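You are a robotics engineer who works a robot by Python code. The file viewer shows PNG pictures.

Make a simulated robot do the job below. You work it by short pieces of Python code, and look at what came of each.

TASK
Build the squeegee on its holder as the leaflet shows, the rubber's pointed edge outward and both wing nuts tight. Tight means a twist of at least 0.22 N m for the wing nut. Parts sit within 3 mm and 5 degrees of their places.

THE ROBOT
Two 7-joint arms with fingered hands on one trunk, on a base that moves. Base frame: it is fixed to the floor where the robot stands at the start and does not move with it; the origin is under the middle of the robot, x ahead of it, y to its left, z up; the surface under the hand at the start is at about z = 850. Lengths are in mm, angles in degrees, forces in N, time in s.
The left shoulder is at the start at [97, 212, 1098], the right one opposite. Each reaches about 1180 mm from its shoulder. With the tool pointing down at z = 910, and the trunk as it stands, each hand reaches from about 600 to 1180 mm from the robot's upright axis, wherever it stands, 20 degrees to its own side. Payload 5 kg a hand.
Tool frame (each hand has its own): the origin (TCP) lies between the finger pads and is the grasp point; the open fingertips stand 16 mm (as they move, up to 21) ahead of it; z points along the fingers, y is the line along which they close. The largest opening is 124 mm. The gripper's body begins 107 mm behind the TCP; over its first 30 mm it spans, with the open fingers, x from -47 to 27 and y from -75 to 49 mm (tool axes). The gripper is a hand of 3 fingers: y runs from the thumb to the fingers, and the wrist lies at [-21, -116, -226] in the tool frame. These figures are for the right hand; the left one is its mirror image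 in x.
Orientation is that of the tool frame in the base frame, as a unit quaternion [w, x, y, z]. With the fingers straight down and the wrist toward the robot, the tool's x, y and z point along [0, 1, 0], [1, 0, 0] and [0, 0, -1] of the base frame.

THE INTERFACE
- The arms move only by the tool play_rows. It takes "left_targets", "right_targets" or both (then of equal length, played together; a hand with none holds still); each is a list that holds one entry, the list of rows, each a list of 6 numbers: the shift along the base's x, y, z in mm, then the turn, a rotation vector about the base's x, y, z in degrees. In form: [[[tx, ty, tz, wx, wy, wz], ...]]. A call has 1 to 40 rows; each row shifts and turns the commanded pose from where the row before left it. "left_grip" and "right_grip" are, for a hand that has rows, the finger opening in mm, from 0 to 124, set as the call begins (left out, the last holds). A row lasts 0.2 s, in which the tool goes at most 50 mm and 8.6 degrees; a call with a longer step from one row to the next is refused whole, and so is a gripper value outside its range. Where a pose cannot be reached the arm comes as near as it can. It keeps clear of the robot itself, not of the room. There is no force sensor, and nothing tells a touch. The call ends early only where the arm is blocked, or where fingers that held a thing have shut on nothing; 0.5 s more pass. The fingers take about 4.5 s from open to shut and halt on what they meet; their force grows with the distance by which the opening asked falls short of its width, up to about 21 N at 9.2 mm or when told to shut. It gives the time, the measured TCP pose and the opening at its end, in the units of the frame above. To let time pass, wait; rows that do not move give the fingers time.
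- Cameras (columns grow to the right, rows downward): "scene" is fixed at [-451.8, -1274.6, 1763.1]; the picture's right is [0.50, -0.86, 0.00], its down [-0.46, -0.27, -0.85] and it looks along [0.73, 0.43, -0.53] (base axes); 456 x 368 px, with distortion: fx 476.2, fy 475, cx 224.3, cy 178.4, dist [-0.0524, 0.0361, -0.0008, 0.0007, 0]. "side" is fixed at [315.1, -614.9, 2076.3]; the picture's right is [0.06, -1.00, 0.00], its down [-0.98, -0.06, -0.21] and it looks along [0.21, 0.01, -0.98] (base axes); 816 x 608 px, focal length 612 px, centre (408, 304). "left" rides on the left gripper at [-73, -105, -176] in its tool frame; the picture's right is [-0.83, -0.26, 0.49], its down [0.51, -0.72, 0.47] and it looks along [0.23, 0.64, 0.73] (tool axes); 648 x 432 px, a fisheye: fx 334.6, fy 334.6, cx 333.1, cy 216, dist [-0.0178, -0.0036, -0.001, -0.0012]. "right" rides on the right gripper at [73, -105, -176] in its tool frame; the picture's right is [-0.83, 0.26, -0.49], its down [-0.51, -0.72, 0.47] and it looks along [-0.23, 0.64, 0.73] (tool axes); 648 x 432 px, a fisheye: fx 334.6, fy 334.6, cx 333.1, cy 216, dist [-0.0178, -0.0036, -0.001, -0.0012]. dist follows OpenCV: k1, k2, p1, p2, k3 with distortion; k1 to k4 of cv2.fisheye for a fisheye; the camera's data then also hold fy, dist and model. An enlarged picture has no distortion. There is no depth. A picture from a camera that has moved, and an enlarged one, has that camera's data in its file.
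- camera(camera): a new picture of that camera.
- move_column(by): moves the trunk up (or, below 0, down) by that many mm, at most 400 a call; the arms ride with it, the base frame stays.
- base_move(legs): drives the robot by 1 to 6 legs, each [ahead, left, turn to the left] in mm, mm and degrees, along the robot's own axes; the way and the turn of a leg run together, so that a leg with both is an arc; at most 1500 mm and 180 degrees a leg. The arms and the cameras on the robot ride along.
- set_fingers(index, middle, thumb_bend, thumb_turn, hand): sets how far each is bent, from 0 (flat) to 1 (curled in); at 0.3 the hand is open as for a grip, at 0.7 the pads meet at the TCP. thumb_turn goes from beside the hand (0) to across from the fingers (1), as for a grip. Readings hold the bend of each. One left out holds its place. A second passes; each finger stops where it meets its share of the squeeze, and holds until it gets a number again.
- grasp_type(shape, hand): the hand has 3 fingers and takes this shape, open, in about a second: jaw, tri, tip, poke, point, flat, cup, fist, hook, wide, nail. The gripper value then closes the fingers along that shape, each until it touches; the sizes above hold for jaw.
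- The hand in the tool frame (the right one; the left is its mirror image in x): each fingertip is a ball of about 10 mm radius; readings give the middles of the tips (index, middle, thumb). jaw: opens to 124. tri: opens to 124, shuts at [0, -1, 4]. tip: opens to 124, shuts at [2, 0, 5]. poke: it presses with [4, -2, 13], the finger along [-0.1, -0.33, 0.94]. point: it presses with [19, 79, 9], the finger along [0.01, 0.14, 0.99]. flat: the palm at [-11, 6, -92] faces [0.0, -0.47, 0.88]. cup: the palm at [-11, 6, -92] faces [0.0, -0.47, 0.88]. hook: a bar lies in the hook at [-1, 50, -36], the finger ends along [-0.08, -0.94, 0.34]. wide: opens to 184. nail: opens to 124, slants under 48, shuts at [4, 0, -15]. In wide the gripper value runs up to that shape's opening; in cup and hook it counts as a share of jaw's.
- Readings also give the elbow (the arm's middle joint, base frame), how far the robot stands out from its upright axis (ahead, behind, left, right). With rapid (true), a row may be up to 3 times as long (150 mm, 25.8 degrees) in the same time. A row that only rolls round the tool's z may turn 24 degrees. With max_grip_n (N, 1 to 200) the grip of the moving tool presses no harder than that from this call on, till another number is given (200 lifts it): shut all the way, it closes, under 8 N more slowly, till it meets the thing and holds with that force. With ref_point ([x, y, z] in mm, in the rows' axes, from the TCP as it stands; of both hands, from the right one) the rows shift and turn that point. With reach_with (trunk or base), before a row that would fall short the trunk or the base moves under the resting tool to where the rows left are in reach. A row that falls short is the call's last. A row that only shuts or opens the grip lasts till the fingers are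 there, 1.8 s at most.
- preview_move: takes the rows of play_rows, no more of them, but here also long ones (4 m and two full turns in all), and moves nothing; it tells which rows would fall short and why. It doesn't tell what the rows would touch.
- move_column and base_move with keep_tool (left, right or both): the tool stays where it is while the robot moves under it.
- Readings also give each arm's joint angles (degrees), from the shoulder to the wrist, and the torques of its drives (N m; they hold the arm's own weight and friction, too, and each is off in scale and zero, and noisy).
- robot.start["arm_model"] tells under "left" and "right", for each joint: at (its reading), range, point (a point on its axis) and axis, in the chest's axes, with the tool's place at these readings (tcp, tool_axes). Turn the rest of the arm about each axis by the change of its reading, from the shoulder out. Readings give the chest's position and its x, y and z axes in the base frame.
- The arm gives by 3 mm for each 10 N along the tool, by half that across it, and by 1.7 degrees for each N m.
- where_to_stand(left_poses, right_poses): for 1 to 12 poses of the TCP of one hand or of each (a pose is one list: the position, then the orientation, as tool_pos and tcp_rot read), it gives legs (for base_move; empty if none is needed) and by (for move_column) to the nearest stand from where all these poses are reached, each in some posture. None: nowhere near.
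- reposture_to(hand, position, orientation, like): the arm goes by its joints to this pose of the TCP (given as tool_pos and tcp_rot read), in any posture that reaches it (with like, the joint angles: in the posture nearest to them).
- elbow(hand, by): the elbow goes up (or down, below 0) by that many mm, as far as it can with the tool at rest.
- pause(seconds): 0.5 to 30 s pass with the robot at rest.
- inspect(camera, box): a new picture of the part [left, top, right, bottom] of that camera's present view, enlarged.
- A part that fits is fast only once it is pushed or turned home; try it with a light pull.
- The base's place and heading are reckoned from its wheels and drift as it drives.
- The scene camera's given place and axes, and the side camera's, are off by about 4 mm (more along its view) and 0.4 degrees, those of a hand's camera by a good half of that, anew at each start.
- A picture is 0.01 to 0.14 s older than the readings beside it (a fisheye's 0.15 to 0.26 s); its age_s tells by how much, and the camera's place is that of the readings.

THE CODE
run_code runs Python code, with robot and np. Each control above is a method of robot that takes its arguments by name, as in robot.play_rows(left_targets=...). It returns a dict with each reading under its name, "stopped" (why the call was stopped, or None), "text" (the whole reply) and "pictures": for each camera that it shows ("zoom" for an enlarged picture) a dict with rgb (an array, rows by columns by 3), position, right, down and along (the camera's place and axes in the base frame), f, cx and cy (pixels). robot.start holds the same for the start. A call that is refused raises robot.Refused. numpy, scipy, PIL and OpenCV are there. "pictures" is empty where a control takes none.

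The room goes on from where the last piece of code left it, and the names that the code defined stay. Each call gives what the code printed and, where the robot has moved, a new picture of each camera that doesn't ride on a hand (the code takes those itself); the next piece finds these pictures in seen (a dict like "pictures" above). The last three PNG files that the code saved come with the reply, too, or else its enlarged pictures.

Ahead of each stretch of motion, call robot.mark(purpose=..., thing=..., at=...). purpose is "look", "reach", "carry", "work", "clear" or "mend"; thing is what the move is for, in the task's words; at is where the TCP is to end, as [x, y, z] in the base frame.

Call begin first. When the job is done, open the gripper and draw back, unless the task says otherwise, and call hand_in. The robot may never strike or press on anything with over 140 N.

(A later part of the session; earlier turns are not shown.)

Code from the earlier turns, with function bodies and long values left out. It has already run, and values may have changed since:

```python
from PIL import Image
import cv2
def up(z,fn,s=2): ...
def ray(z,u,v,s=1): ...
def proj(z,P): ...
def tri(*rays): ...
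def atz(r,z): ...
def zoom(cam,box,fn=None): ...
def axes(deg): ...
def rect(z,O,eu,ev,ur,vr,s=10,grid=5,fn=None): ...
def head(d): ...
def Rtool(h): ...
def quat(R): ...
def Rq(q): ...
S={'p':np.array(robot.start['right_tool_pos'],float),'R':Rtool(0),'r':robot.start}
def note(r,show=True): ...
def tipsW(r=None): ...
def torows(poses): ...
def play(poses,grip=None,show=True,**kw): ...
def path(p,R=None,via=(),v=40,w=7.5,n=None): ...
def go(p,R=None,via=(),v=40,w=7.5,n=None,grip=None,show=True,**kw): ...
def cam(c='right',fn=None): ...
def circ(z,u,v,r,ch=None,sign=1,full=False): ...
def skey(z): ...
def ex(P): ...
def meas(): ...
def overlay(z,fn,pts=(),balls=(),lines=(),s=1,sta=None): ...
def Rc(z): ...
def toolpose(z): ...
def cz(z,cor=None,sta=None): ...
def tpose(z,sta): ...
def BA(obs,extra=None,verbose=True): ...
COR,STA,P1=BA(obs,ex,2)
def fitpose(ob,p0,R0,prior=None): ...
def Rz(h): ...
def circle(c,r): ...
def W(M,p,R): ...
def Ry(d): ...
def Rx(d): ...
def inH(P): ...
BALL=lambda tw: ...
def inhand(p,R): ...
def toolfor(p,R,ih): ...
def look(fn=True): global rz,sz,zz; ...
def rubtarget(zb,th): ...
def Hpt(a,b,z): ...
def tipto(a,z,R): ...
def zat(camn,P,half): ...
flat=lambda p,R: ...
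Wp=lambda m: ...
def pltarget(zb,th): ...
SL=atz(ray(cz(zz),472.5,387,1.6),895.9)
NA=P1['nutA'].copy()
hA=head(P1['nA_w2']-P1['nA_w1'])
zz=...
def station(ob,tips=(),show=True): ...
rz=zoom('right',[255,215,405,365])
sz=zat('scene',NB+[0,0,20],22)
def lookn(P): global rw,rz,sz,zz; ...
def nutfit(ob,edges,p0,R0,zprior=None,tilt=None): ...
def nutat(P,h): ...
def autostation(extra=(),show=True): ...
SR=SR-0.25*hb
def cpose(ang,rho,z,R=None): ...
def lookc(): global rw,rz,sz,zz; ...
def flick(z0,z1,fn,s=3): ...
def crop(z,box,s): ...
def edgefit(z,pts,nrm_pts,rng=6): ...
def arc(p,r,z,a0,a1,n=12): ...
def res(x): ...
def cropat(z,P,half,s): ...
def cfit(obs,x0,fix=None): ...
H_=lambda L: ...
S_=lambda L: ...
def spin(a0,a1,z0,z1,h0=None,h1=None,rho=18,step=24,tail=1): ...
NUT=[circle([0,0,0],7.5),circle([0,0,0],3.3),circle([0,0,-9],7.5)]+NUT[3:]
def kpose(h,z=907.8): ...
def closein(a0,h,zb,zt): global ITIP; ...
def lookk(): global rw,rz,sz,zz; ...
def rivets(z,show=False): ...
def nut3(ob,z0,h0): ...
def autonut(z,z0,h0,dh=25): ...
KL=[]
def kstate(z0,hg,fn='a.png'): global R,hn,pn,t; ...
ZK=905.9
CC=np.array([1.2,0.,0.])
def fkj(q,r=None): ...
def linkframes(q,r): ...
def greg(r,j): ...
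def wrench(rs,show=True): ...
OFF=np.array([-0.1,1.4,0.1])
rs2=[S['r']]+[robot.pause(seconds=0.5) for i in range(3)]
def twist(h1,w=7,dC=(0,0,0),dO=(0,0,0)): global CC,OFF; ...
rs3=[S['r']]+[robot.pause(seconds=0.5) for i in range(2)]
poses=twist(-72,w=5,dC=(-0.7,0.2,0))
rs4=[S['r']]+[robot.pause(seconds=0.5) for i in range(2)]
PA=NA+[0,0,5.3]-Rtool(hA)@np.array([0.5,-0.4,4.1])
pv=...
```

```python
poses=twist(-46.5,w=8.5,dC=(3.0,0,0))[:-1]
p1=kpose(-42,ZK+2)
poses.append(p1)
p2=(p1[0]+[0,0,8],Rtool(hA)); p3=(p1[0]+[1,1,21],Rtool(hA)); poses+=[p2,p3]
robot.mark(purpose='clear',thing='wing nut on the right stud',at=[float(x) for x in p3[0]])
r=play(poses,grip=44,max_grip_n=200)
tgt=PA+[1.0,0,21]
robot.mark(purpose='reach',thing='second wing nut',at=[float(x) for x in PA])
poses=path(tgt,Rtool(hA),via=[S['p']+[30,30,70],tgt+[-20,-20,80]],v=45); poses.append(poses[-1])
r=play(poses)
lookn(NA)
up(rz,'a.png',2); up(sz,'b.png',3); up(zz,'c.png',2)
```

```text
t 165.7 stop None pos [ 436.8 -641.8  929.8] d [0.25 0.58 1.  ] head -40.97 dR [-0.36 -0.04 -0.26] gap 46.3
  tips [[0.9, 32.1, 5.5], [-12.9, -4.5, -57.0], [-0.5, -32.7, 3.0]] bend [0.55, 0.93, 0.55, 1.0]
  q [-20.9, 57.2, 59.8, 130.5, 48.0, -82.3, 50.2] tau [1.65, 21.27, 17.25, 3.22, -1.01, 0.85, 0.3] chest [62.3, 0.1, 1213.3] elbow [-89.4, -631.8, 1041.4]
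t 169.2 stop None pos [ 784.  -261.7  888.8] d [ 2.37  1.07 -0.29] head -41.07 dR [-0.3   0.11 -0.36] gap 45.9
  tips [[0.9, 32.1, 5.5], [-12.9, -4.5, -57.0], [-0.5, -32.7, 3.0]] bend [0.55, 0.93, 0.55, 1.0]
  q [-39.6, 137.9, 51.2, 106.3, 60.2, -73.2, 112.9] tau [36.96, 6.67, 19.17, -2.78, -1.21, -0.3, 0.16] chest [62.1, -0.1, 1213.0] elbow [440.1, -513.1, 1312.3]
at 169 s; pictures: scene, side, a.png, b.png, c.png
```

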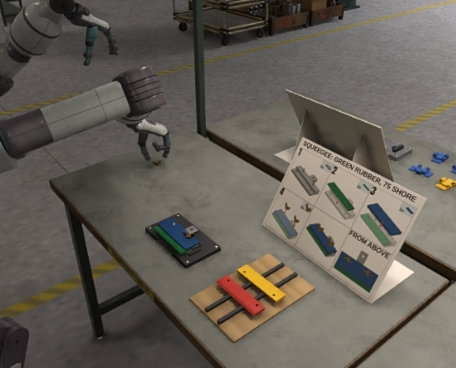

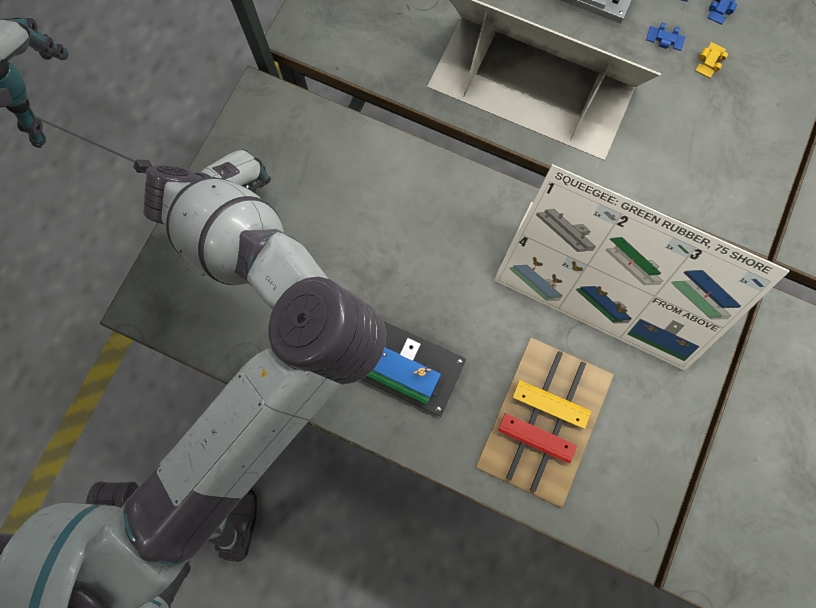

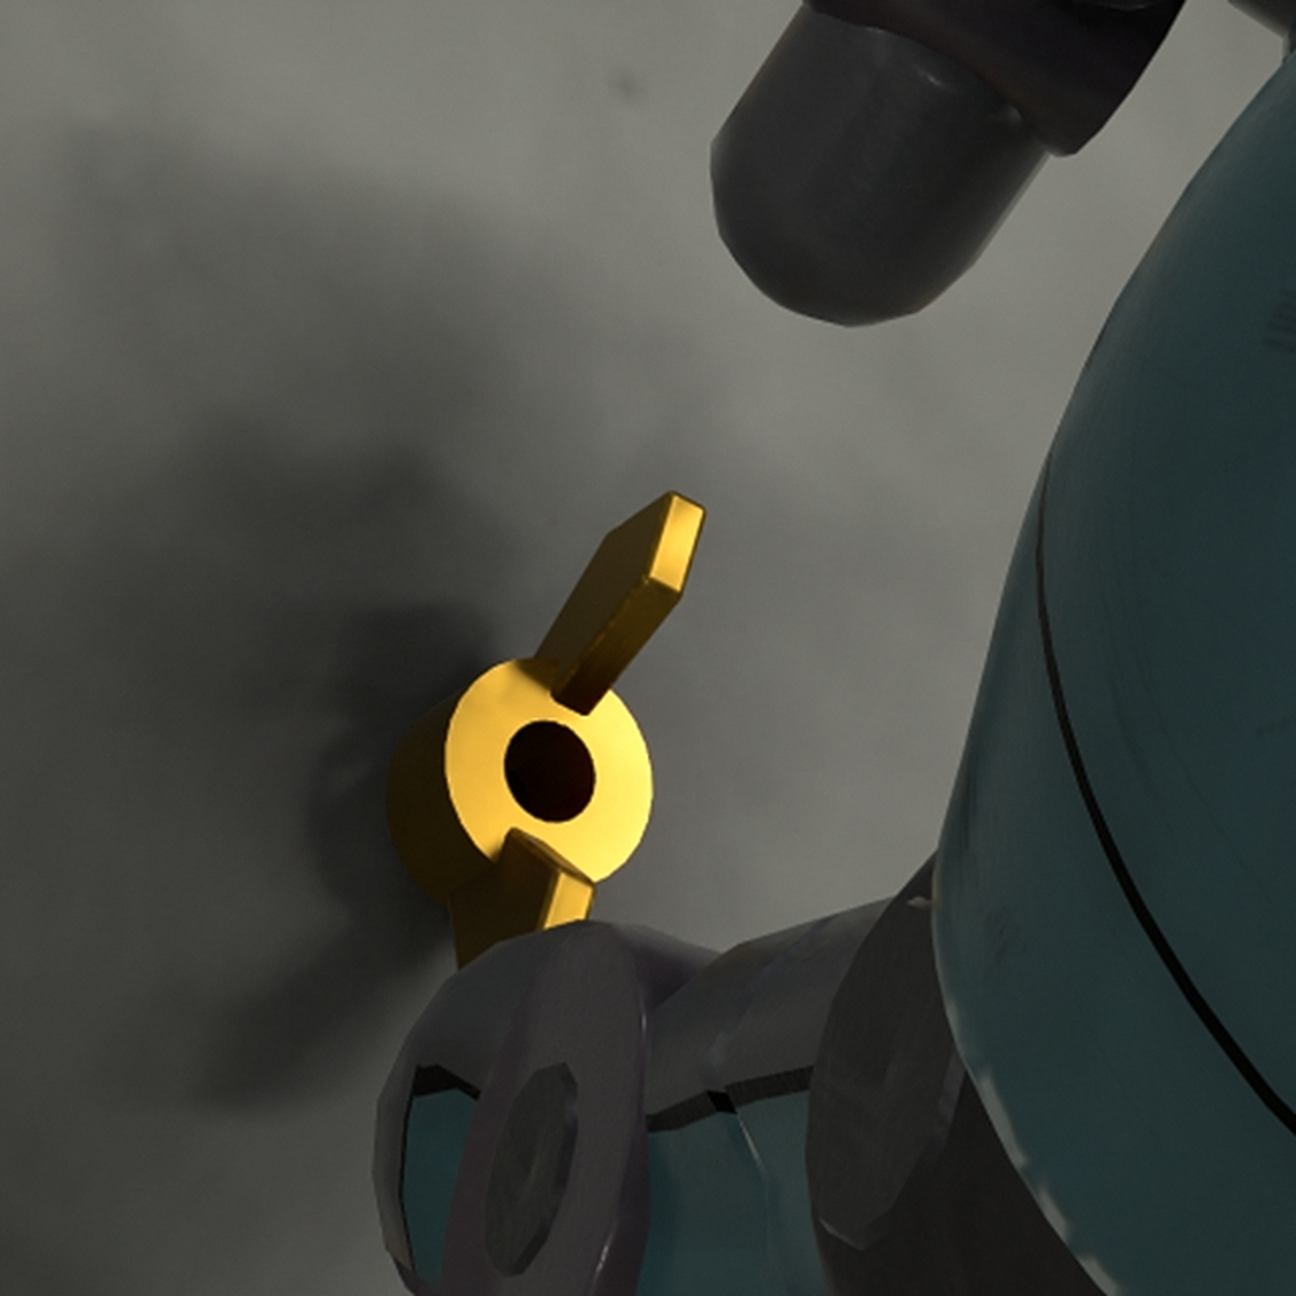

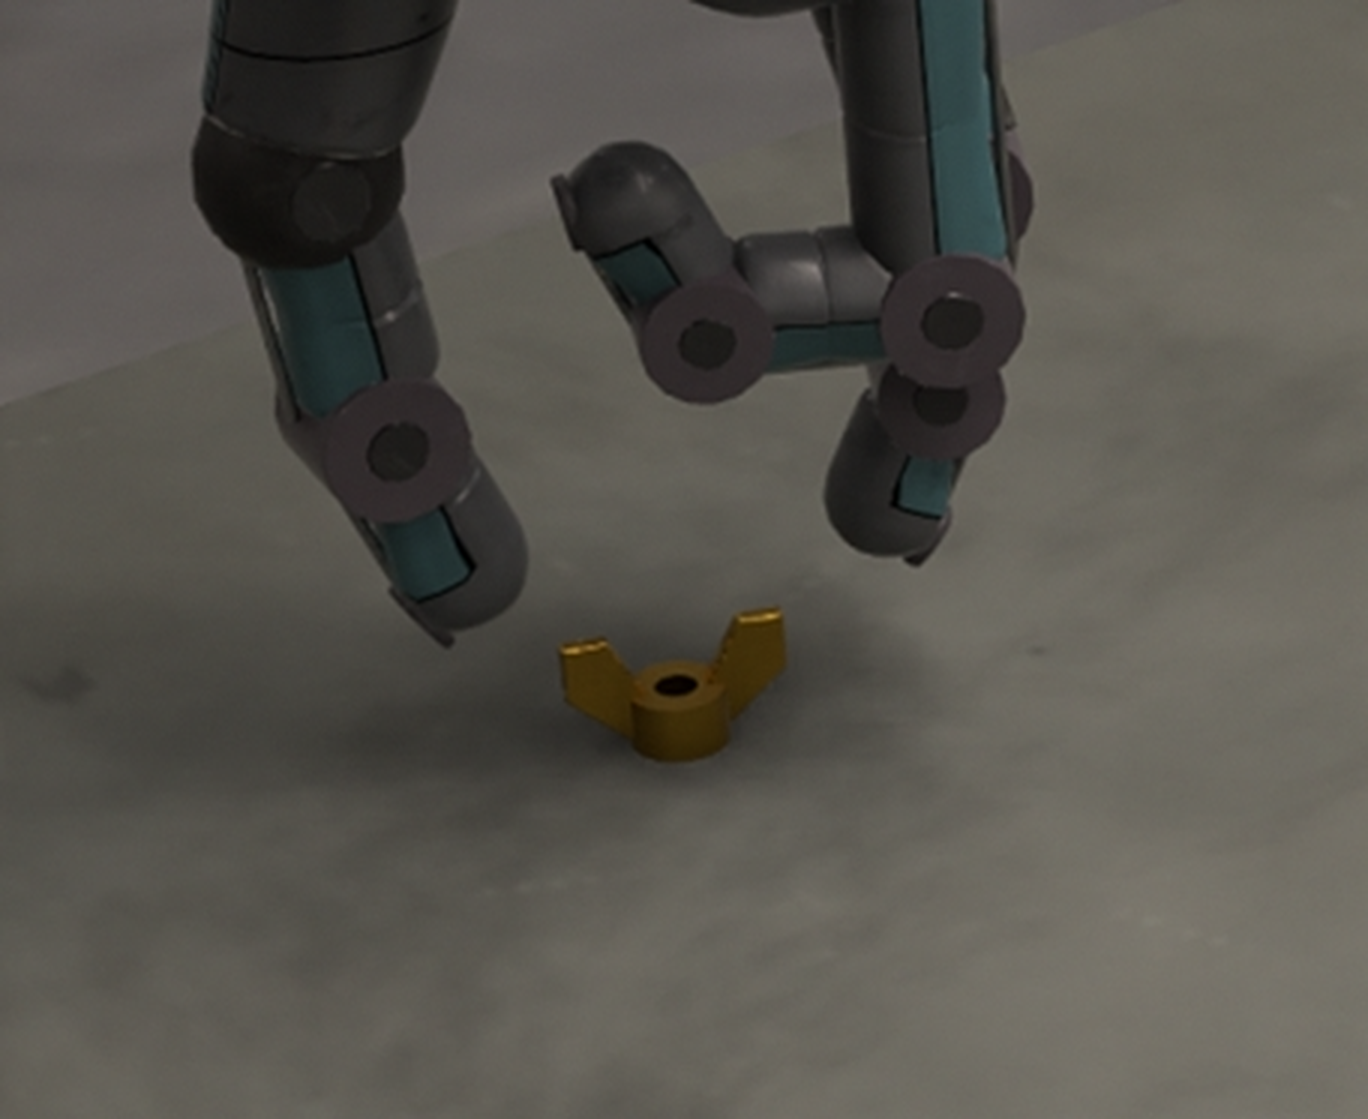

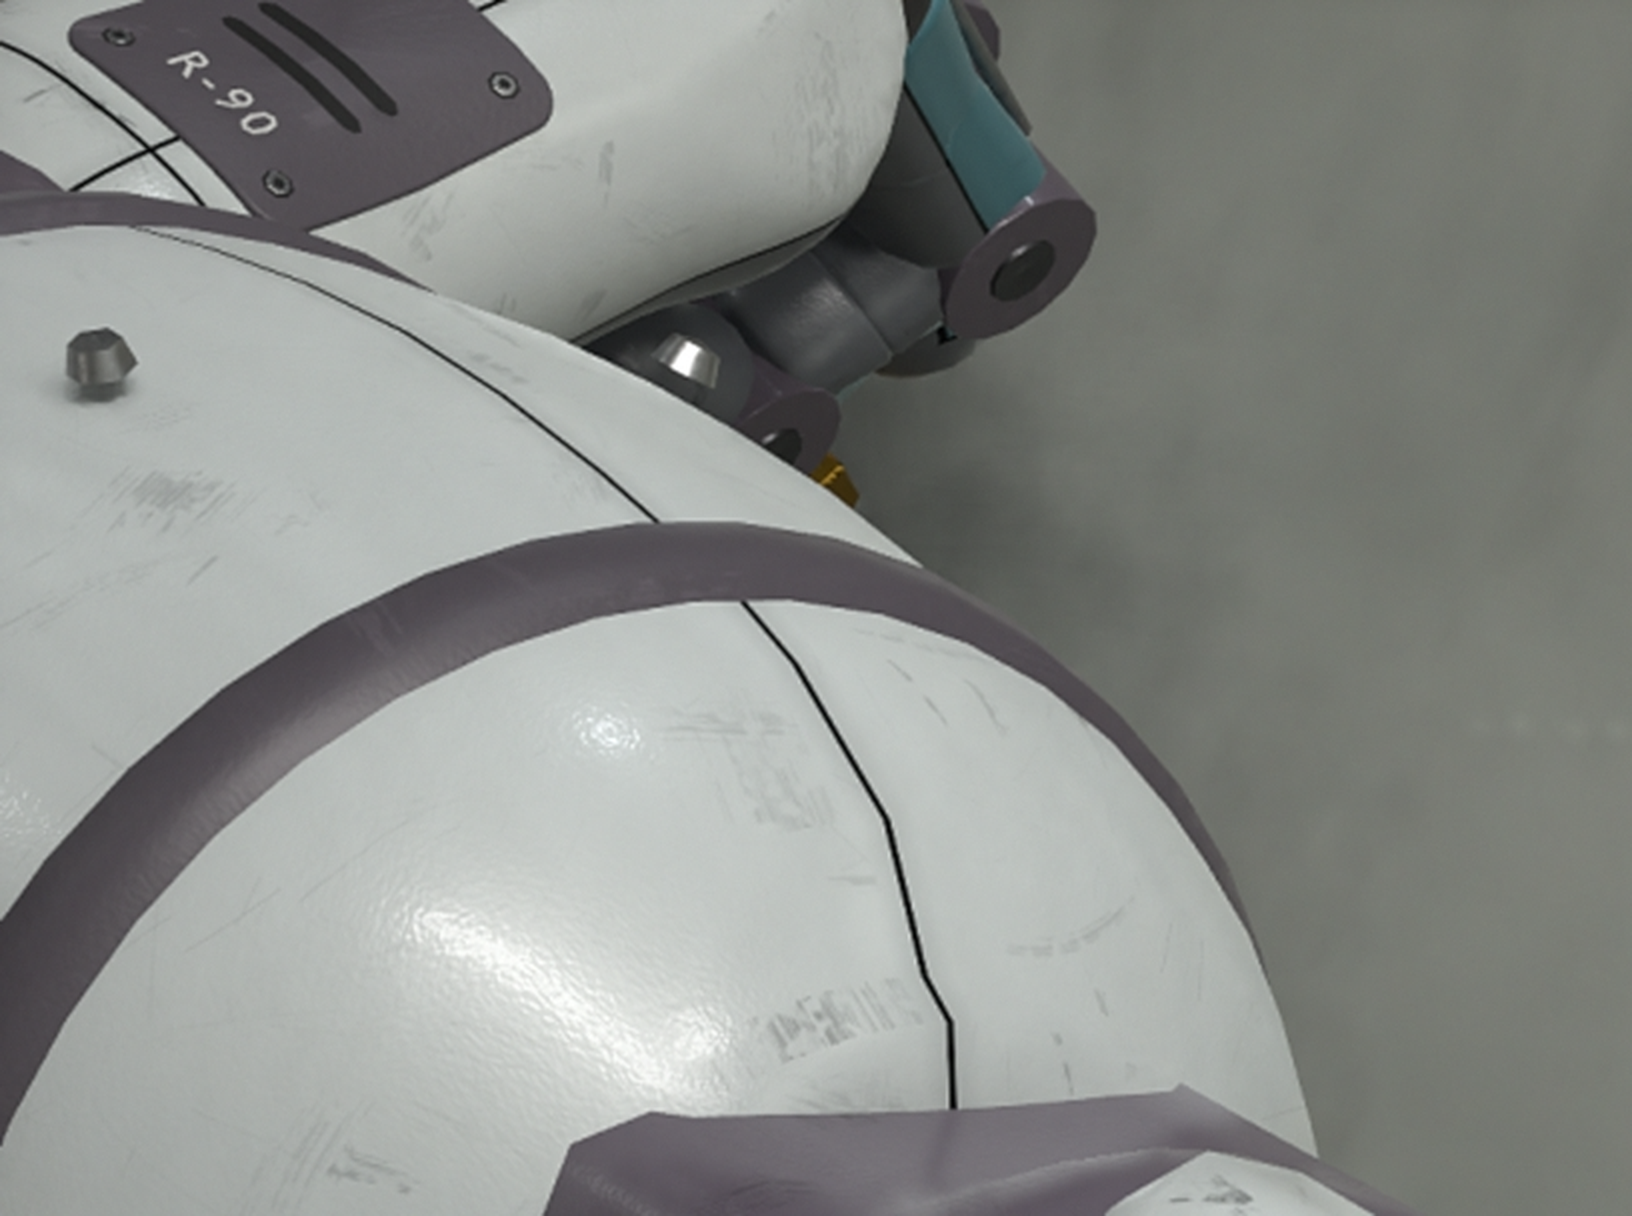

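```python
RA=Rz(hA)
t,R=station([(NA,rz,550,771,2),(NA+RA@[10.2,0,9.6],rz,665,585,2),(NA+RA@[16.6,0,9.6],rz,688,499,2),(NA+RA@[-10.2,0,9.6],rz,576,880,2)],tips=[((0.3,32.8,5.0),sz,886,493,3),((-0.5,-33.5,3.2),sz,458,560,3)])
print('nut in tool',R.T@(NA-t),head(R[:,1]))
AX=NA.copy(); print(autonut(rz,NA[2],hA,10))
tw=t+np.array([(0.3,32.8,5.0),(-0.5,-33.5,3.2)])@R.T
overlay(rz,'a.png',lines=W(NUT,NA,RA),balls=[(tw[0],8.7),(tw[1],10.3)],s=2,sta=STA)
overlay(sz,'b.png',lines=W(NUT,NA,RA),balls=[(tw[0],8.7),(tw[1],10.3)],s=3,sta=STA)
h1=zat('side',SR,40); h2=zat('scene',SR+[10,30,0],35)
Image.fromarray(np.hstack([h1['rgb'],cv2.resize(h2['rgb'],(753,608),interpolation=cv2.INTER_CUBIC)])).save('c.png')
```

```text
station [ 0.2   0.29 -1.43  0.01  0.01 -0.01] res [-0.   -0.03 -0.12  0.17  0.07  0.29 -0.11 -0.17 -0.08  0.3  -0.59  0.08] 
 true-cmd [ 1.76  1.27 -0.38] [-0.26  0.13 -0.49]
nut in tool [-2.13 -1.69 30.03] -41.204883918287074
(array([ 780.6 , -262.33,  858.69]), np.float64(-40.34672778680019), np.float64(47.80685331652515))
at 169 s; pictures: a.png, b.png, c.png
```

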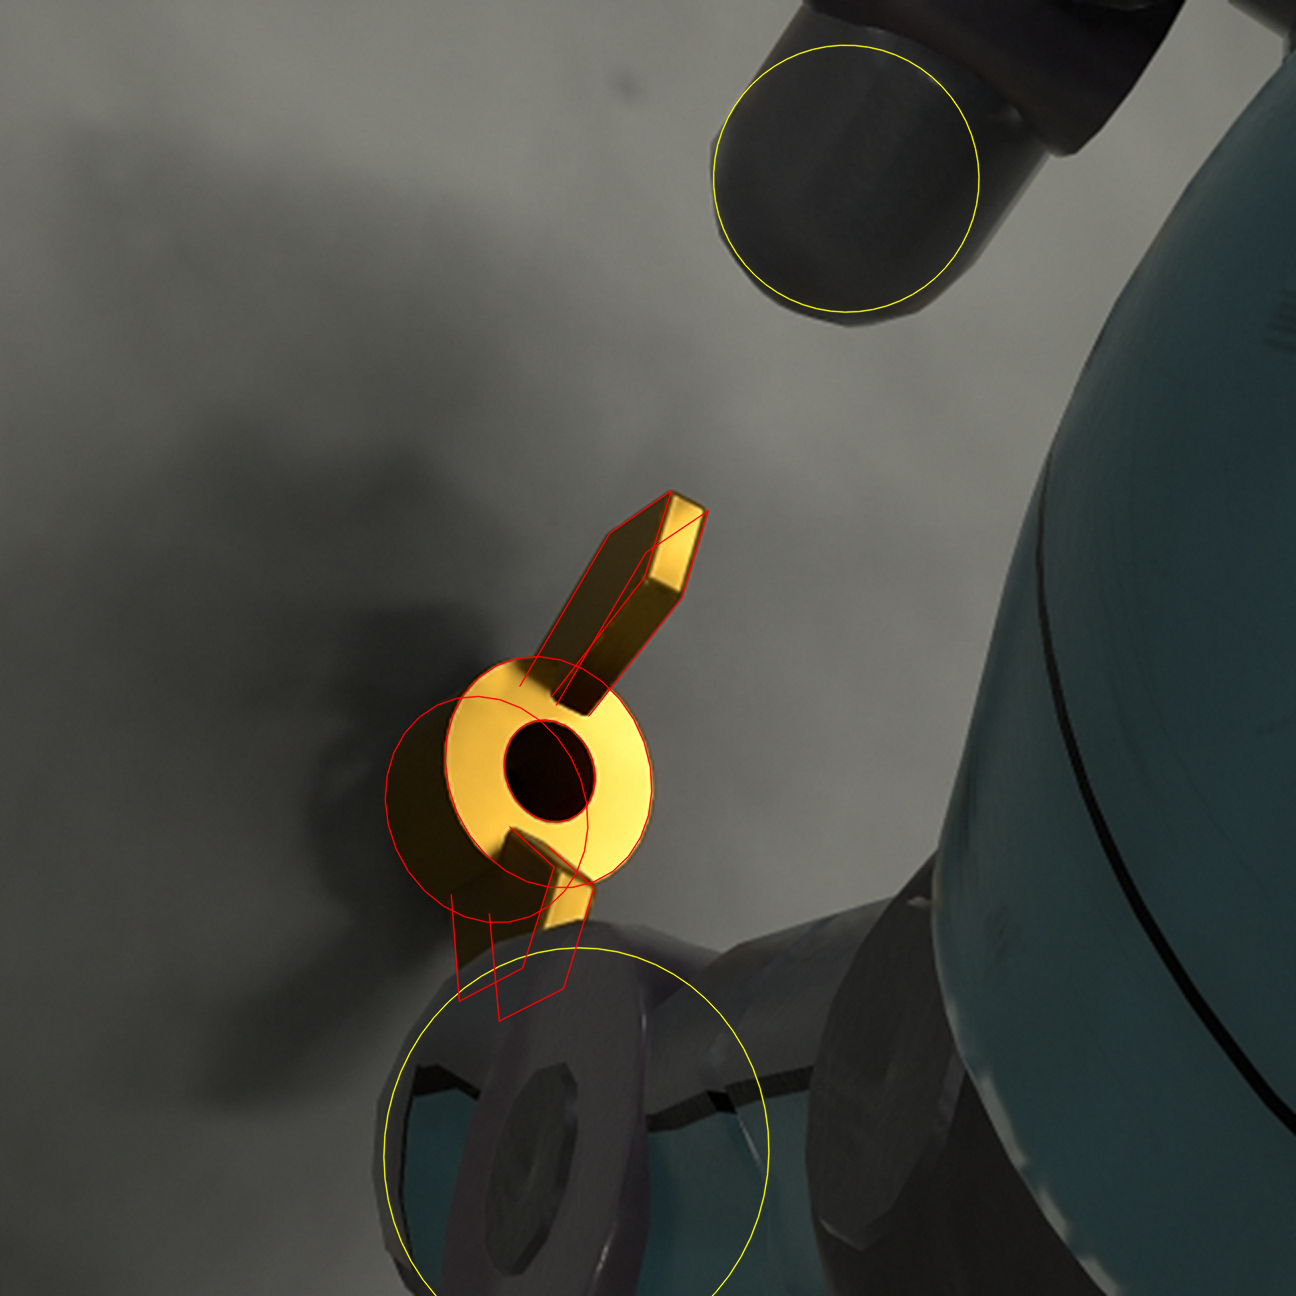

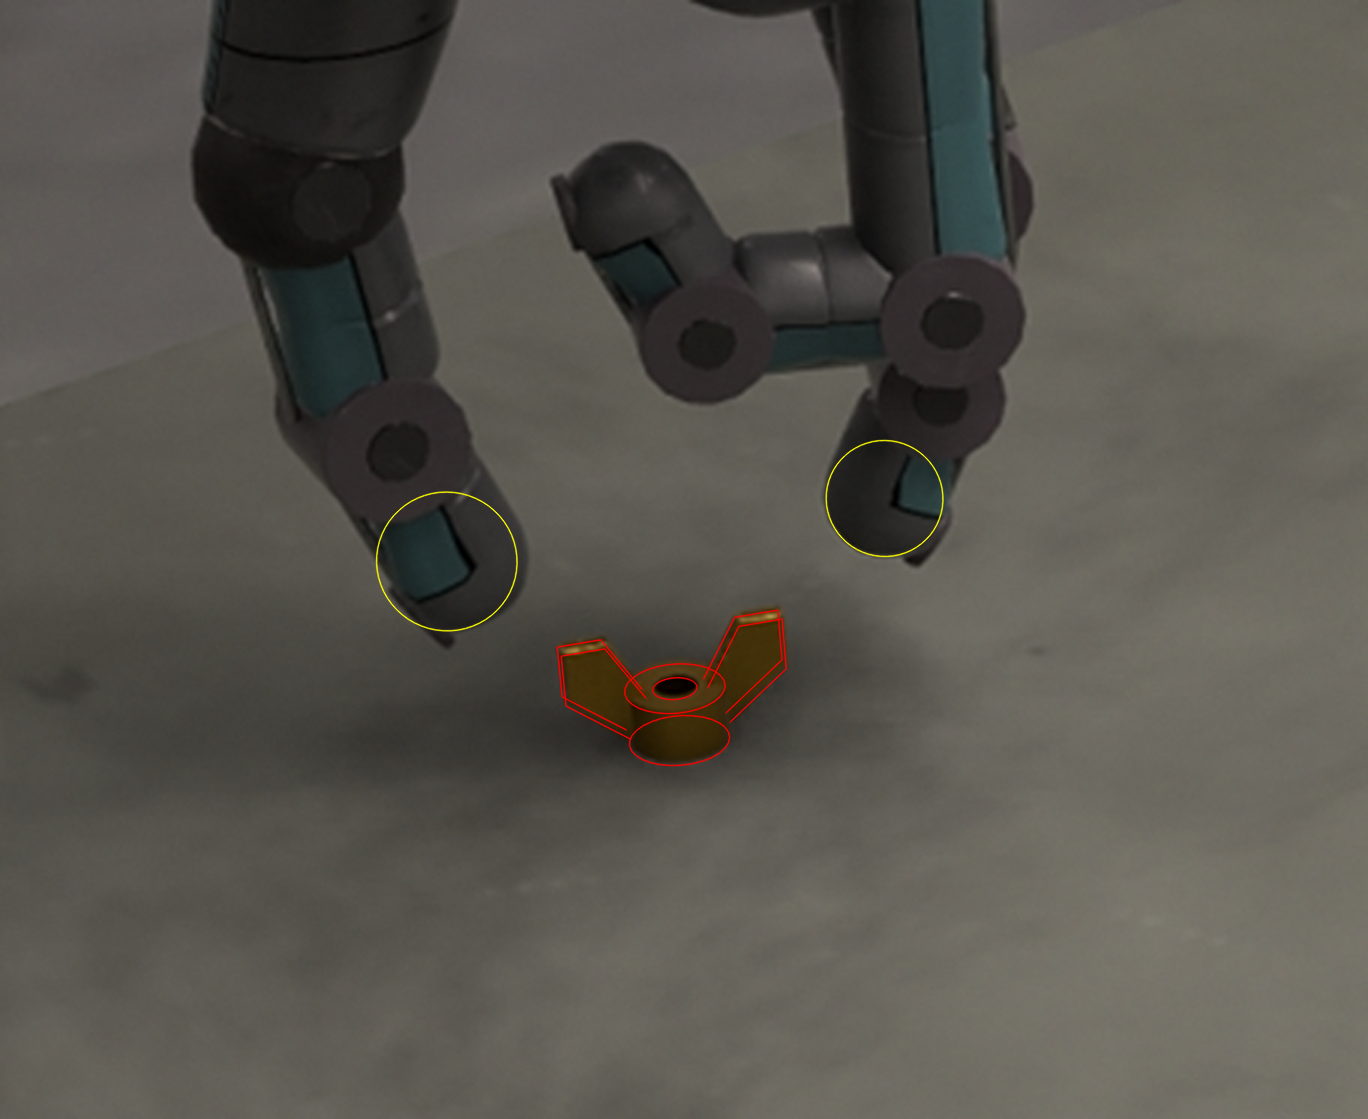

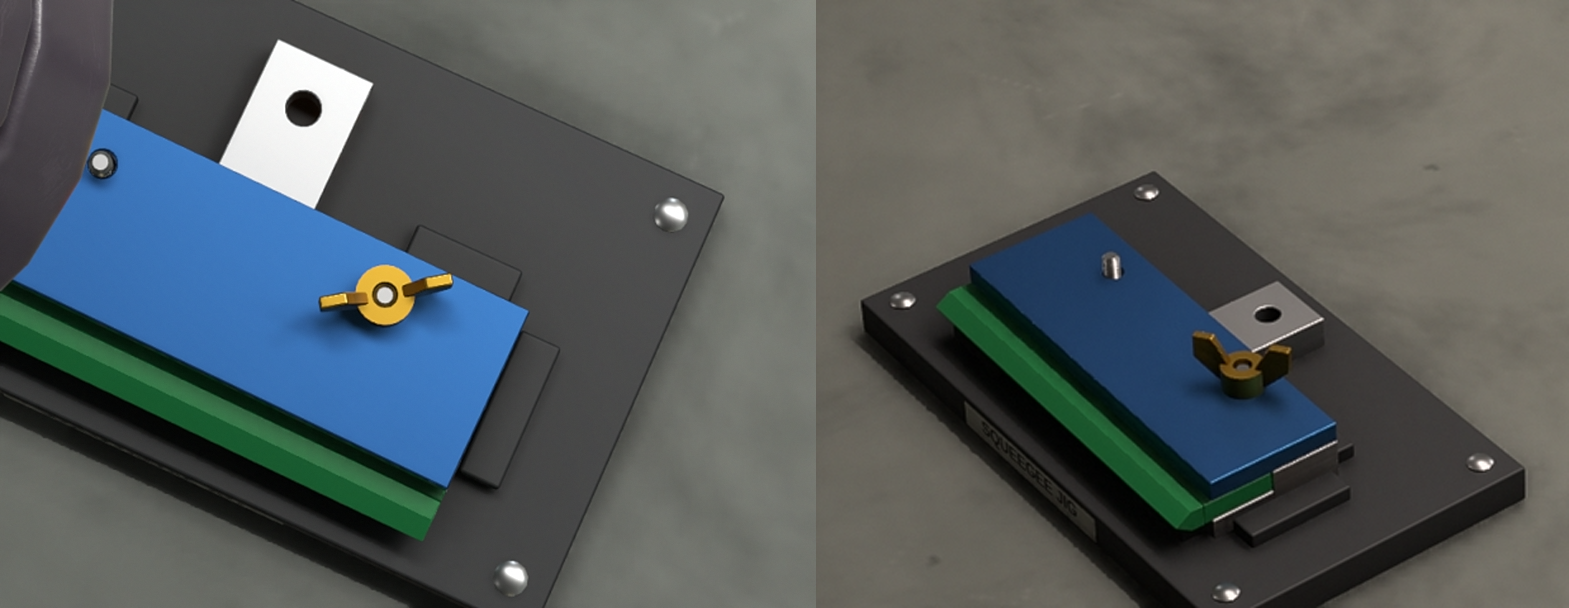

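```python
d=R@(R.T@(NA-t)-np.array([0.,-0.3,9.7])); tgt=S['p']+d; print(d)
robot.mark(purpose='reach',thing='second wing nut',at=[float(x) for x in tgt])
poses=path(tgt,Rtool(-40.4),via=[tgt+[0,0,12]],n=4); poses.append(poses[-1])
r=play(poses,grip=40)
lookn(NA)
up(rz,'a.png',2); up(sz,'b.png',3)
```

```text
[ -2.49  -0.78 -20.32]
t 170.2 stop None pos [ 781.6 -262.5  869.7] d [2.46 1.05 0.94] head -40.56 dR [ 0.16  0.2  -0.16] gap 39.4
  tips [[0.4, 29.1, 4.4], [-12.9, -4.5, -57.0], [0.2, -30.9, 3.8]] bend [0.57, 0.93, 0.58, 1.0]
  q [-40.9, 137.8, 50.6, 106.4, 58.7, -71.8, 113.8] tau [35.45, 5.26, 17.92, -3.59, -1.19, -0.26, 0.21] chest [62.4, 0.0, 1212.9] elbow [439.3, -511.8, 1302.9]
at 170 s; pictures: scene, side, a.png, b.png
```

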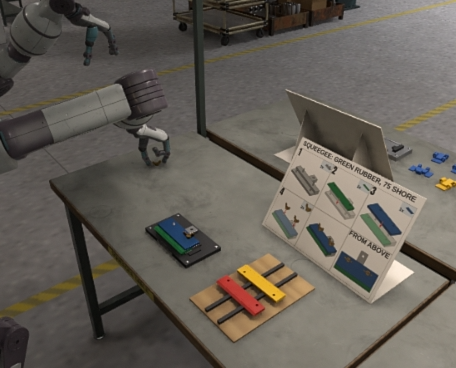

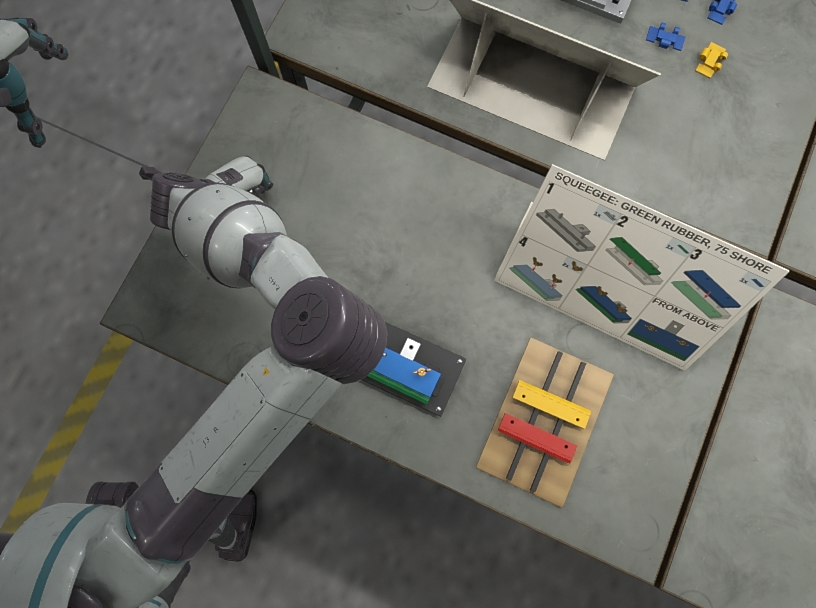

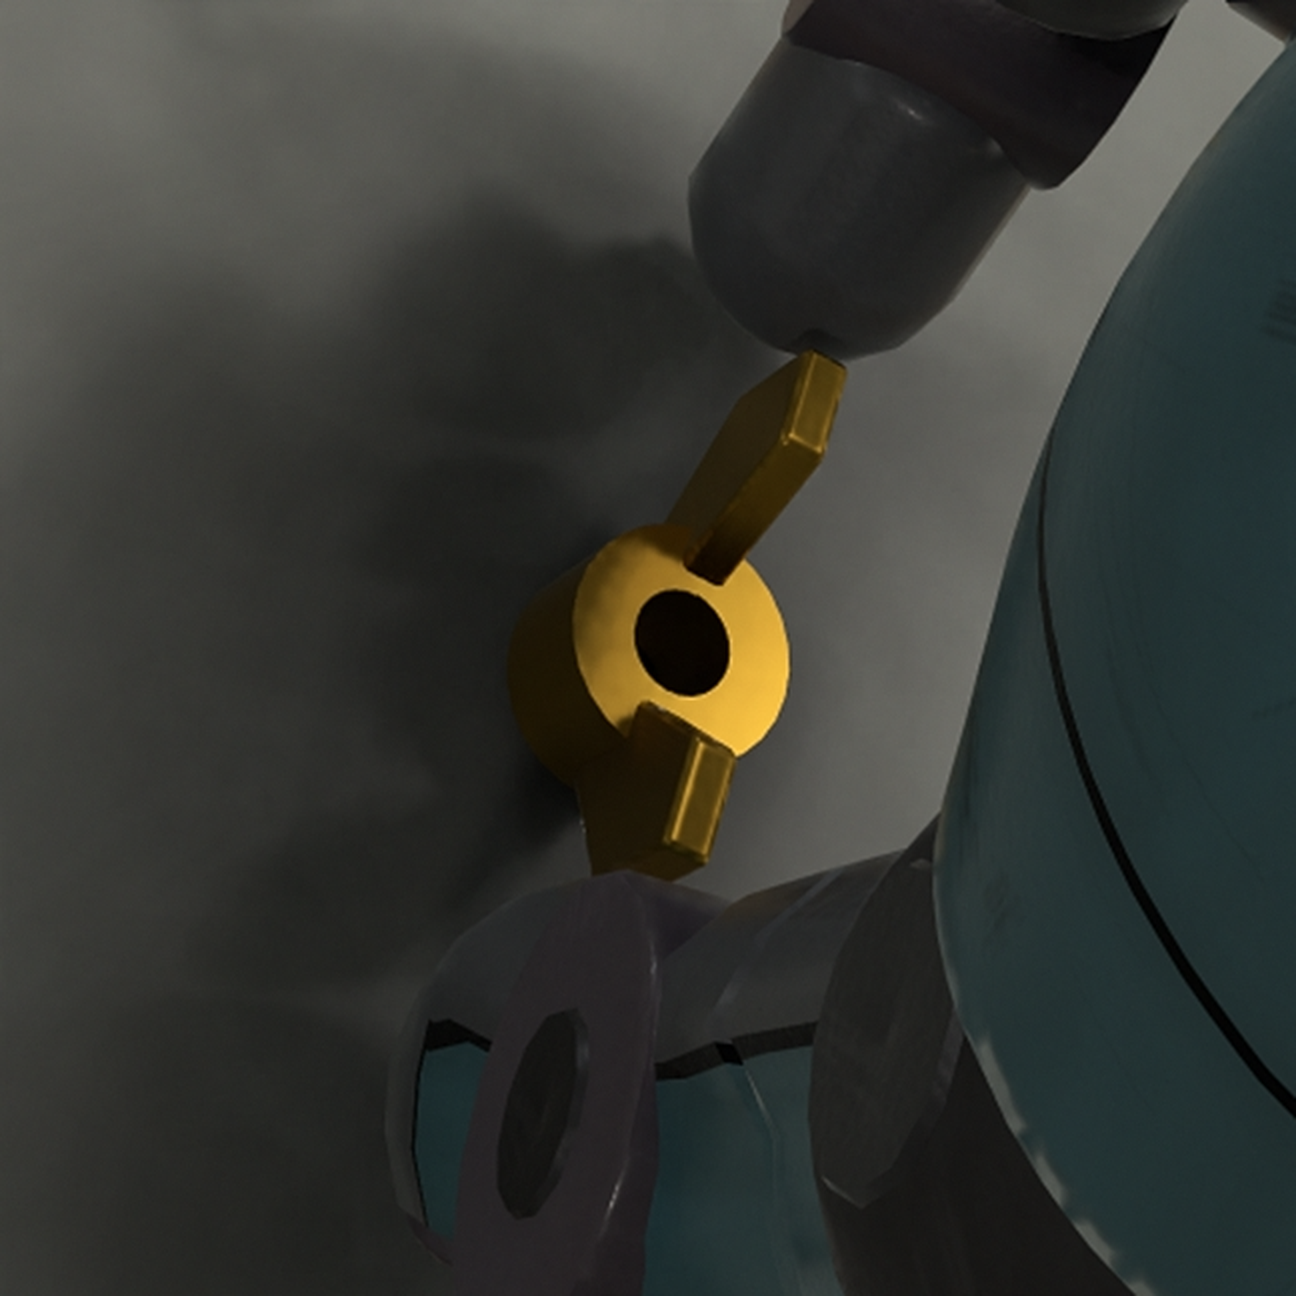

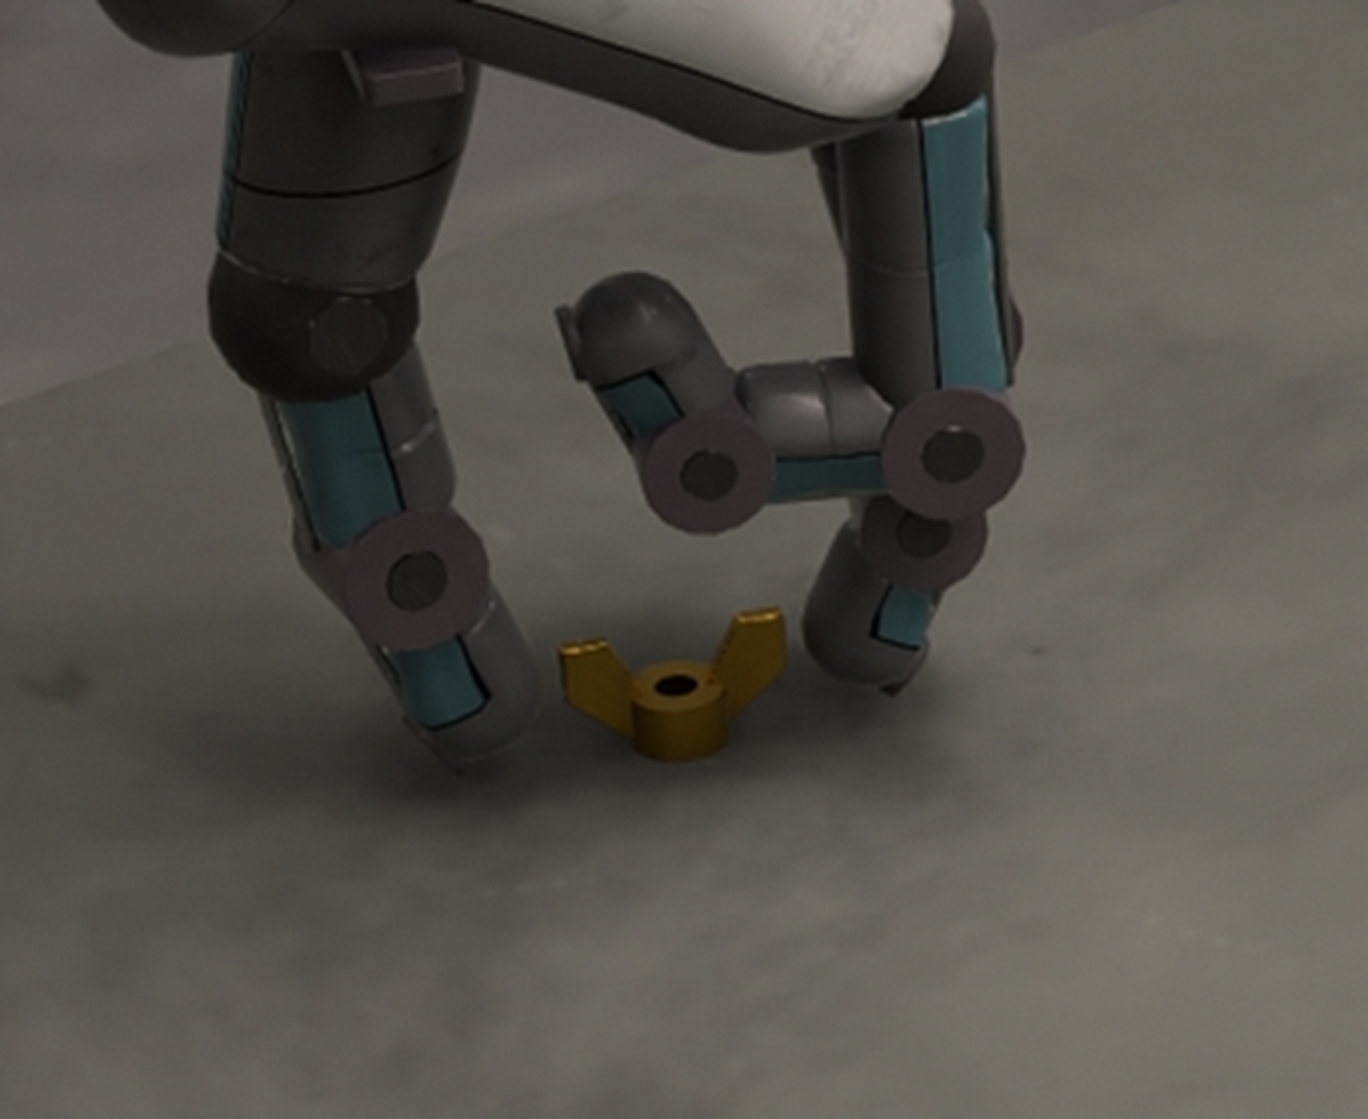

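```python
t,R=station([(NA,rz,682,643,2),(NA+RA@[10.2,0,9.6],rz,804,447,2),(NA+RA@[16.6,0,9.6],rz,828,358,2),(NA+RA@[-10.2,0,9.6],rz,717,746,2),(NA+RA@[-16.6,0,9.6],rz,686,854,2)],tips=[((0.5,29.5,5.0),sz,863,625,3),((-0.3,-29.5,3.2),sz,470,686,3)])
e=R.T@(NA-t); print('nut in tool',e,head(R[:,1]))
if abs(e[0])<1.0 and 8.5<e[2]<11.3:
    r=play([(S['p'].copy(),S['R'])],grip=0,max_grip_n=5)
    lookn(NA)
    up(rz,'a.png',2); up(sz,'b.png',3)
```

```text
station [ 1.9   0.01  0.08 -0.01 -0.01 -0.02] res [ 0.07 -0.12  0.04  0.01  0.18  0.15 -0.14  0.03 -0.13 -0.31  0.03  0.02  0.36 -0.26] 
 true-cmd [ 1.76  1.69 -0.08] [ 0.28  0.17 -0.23]
nut in tool [-0.37  0.04  9.99] -40.626777688331266
t 171.5 stop None pos [ 781.5 -262.6  869.4] d [2.36 0.95 0.64] head -40.56 dR [ 0.1   0.05 -0.16] gap 31.3
  tips [[0.2, 25.8, 4.8], [-13.0, -4.9, -64.0], [0.3, -24.2, 4.2]] bend [0.59, 0.97, 0.61, 1.0]
  q [-40.9, 137.7, 50.6, 106.4, 58.7, -71.8, 113.8] tau [36.31, 6.8, 18.36, -2.66, -1.16, -0.45, 0.14] chest [62.4, 0.0, 1212.9] elbow [439.3, -511.8, 1302.9]
at 172 s; pictures: scene, side, a.png, b.png
```

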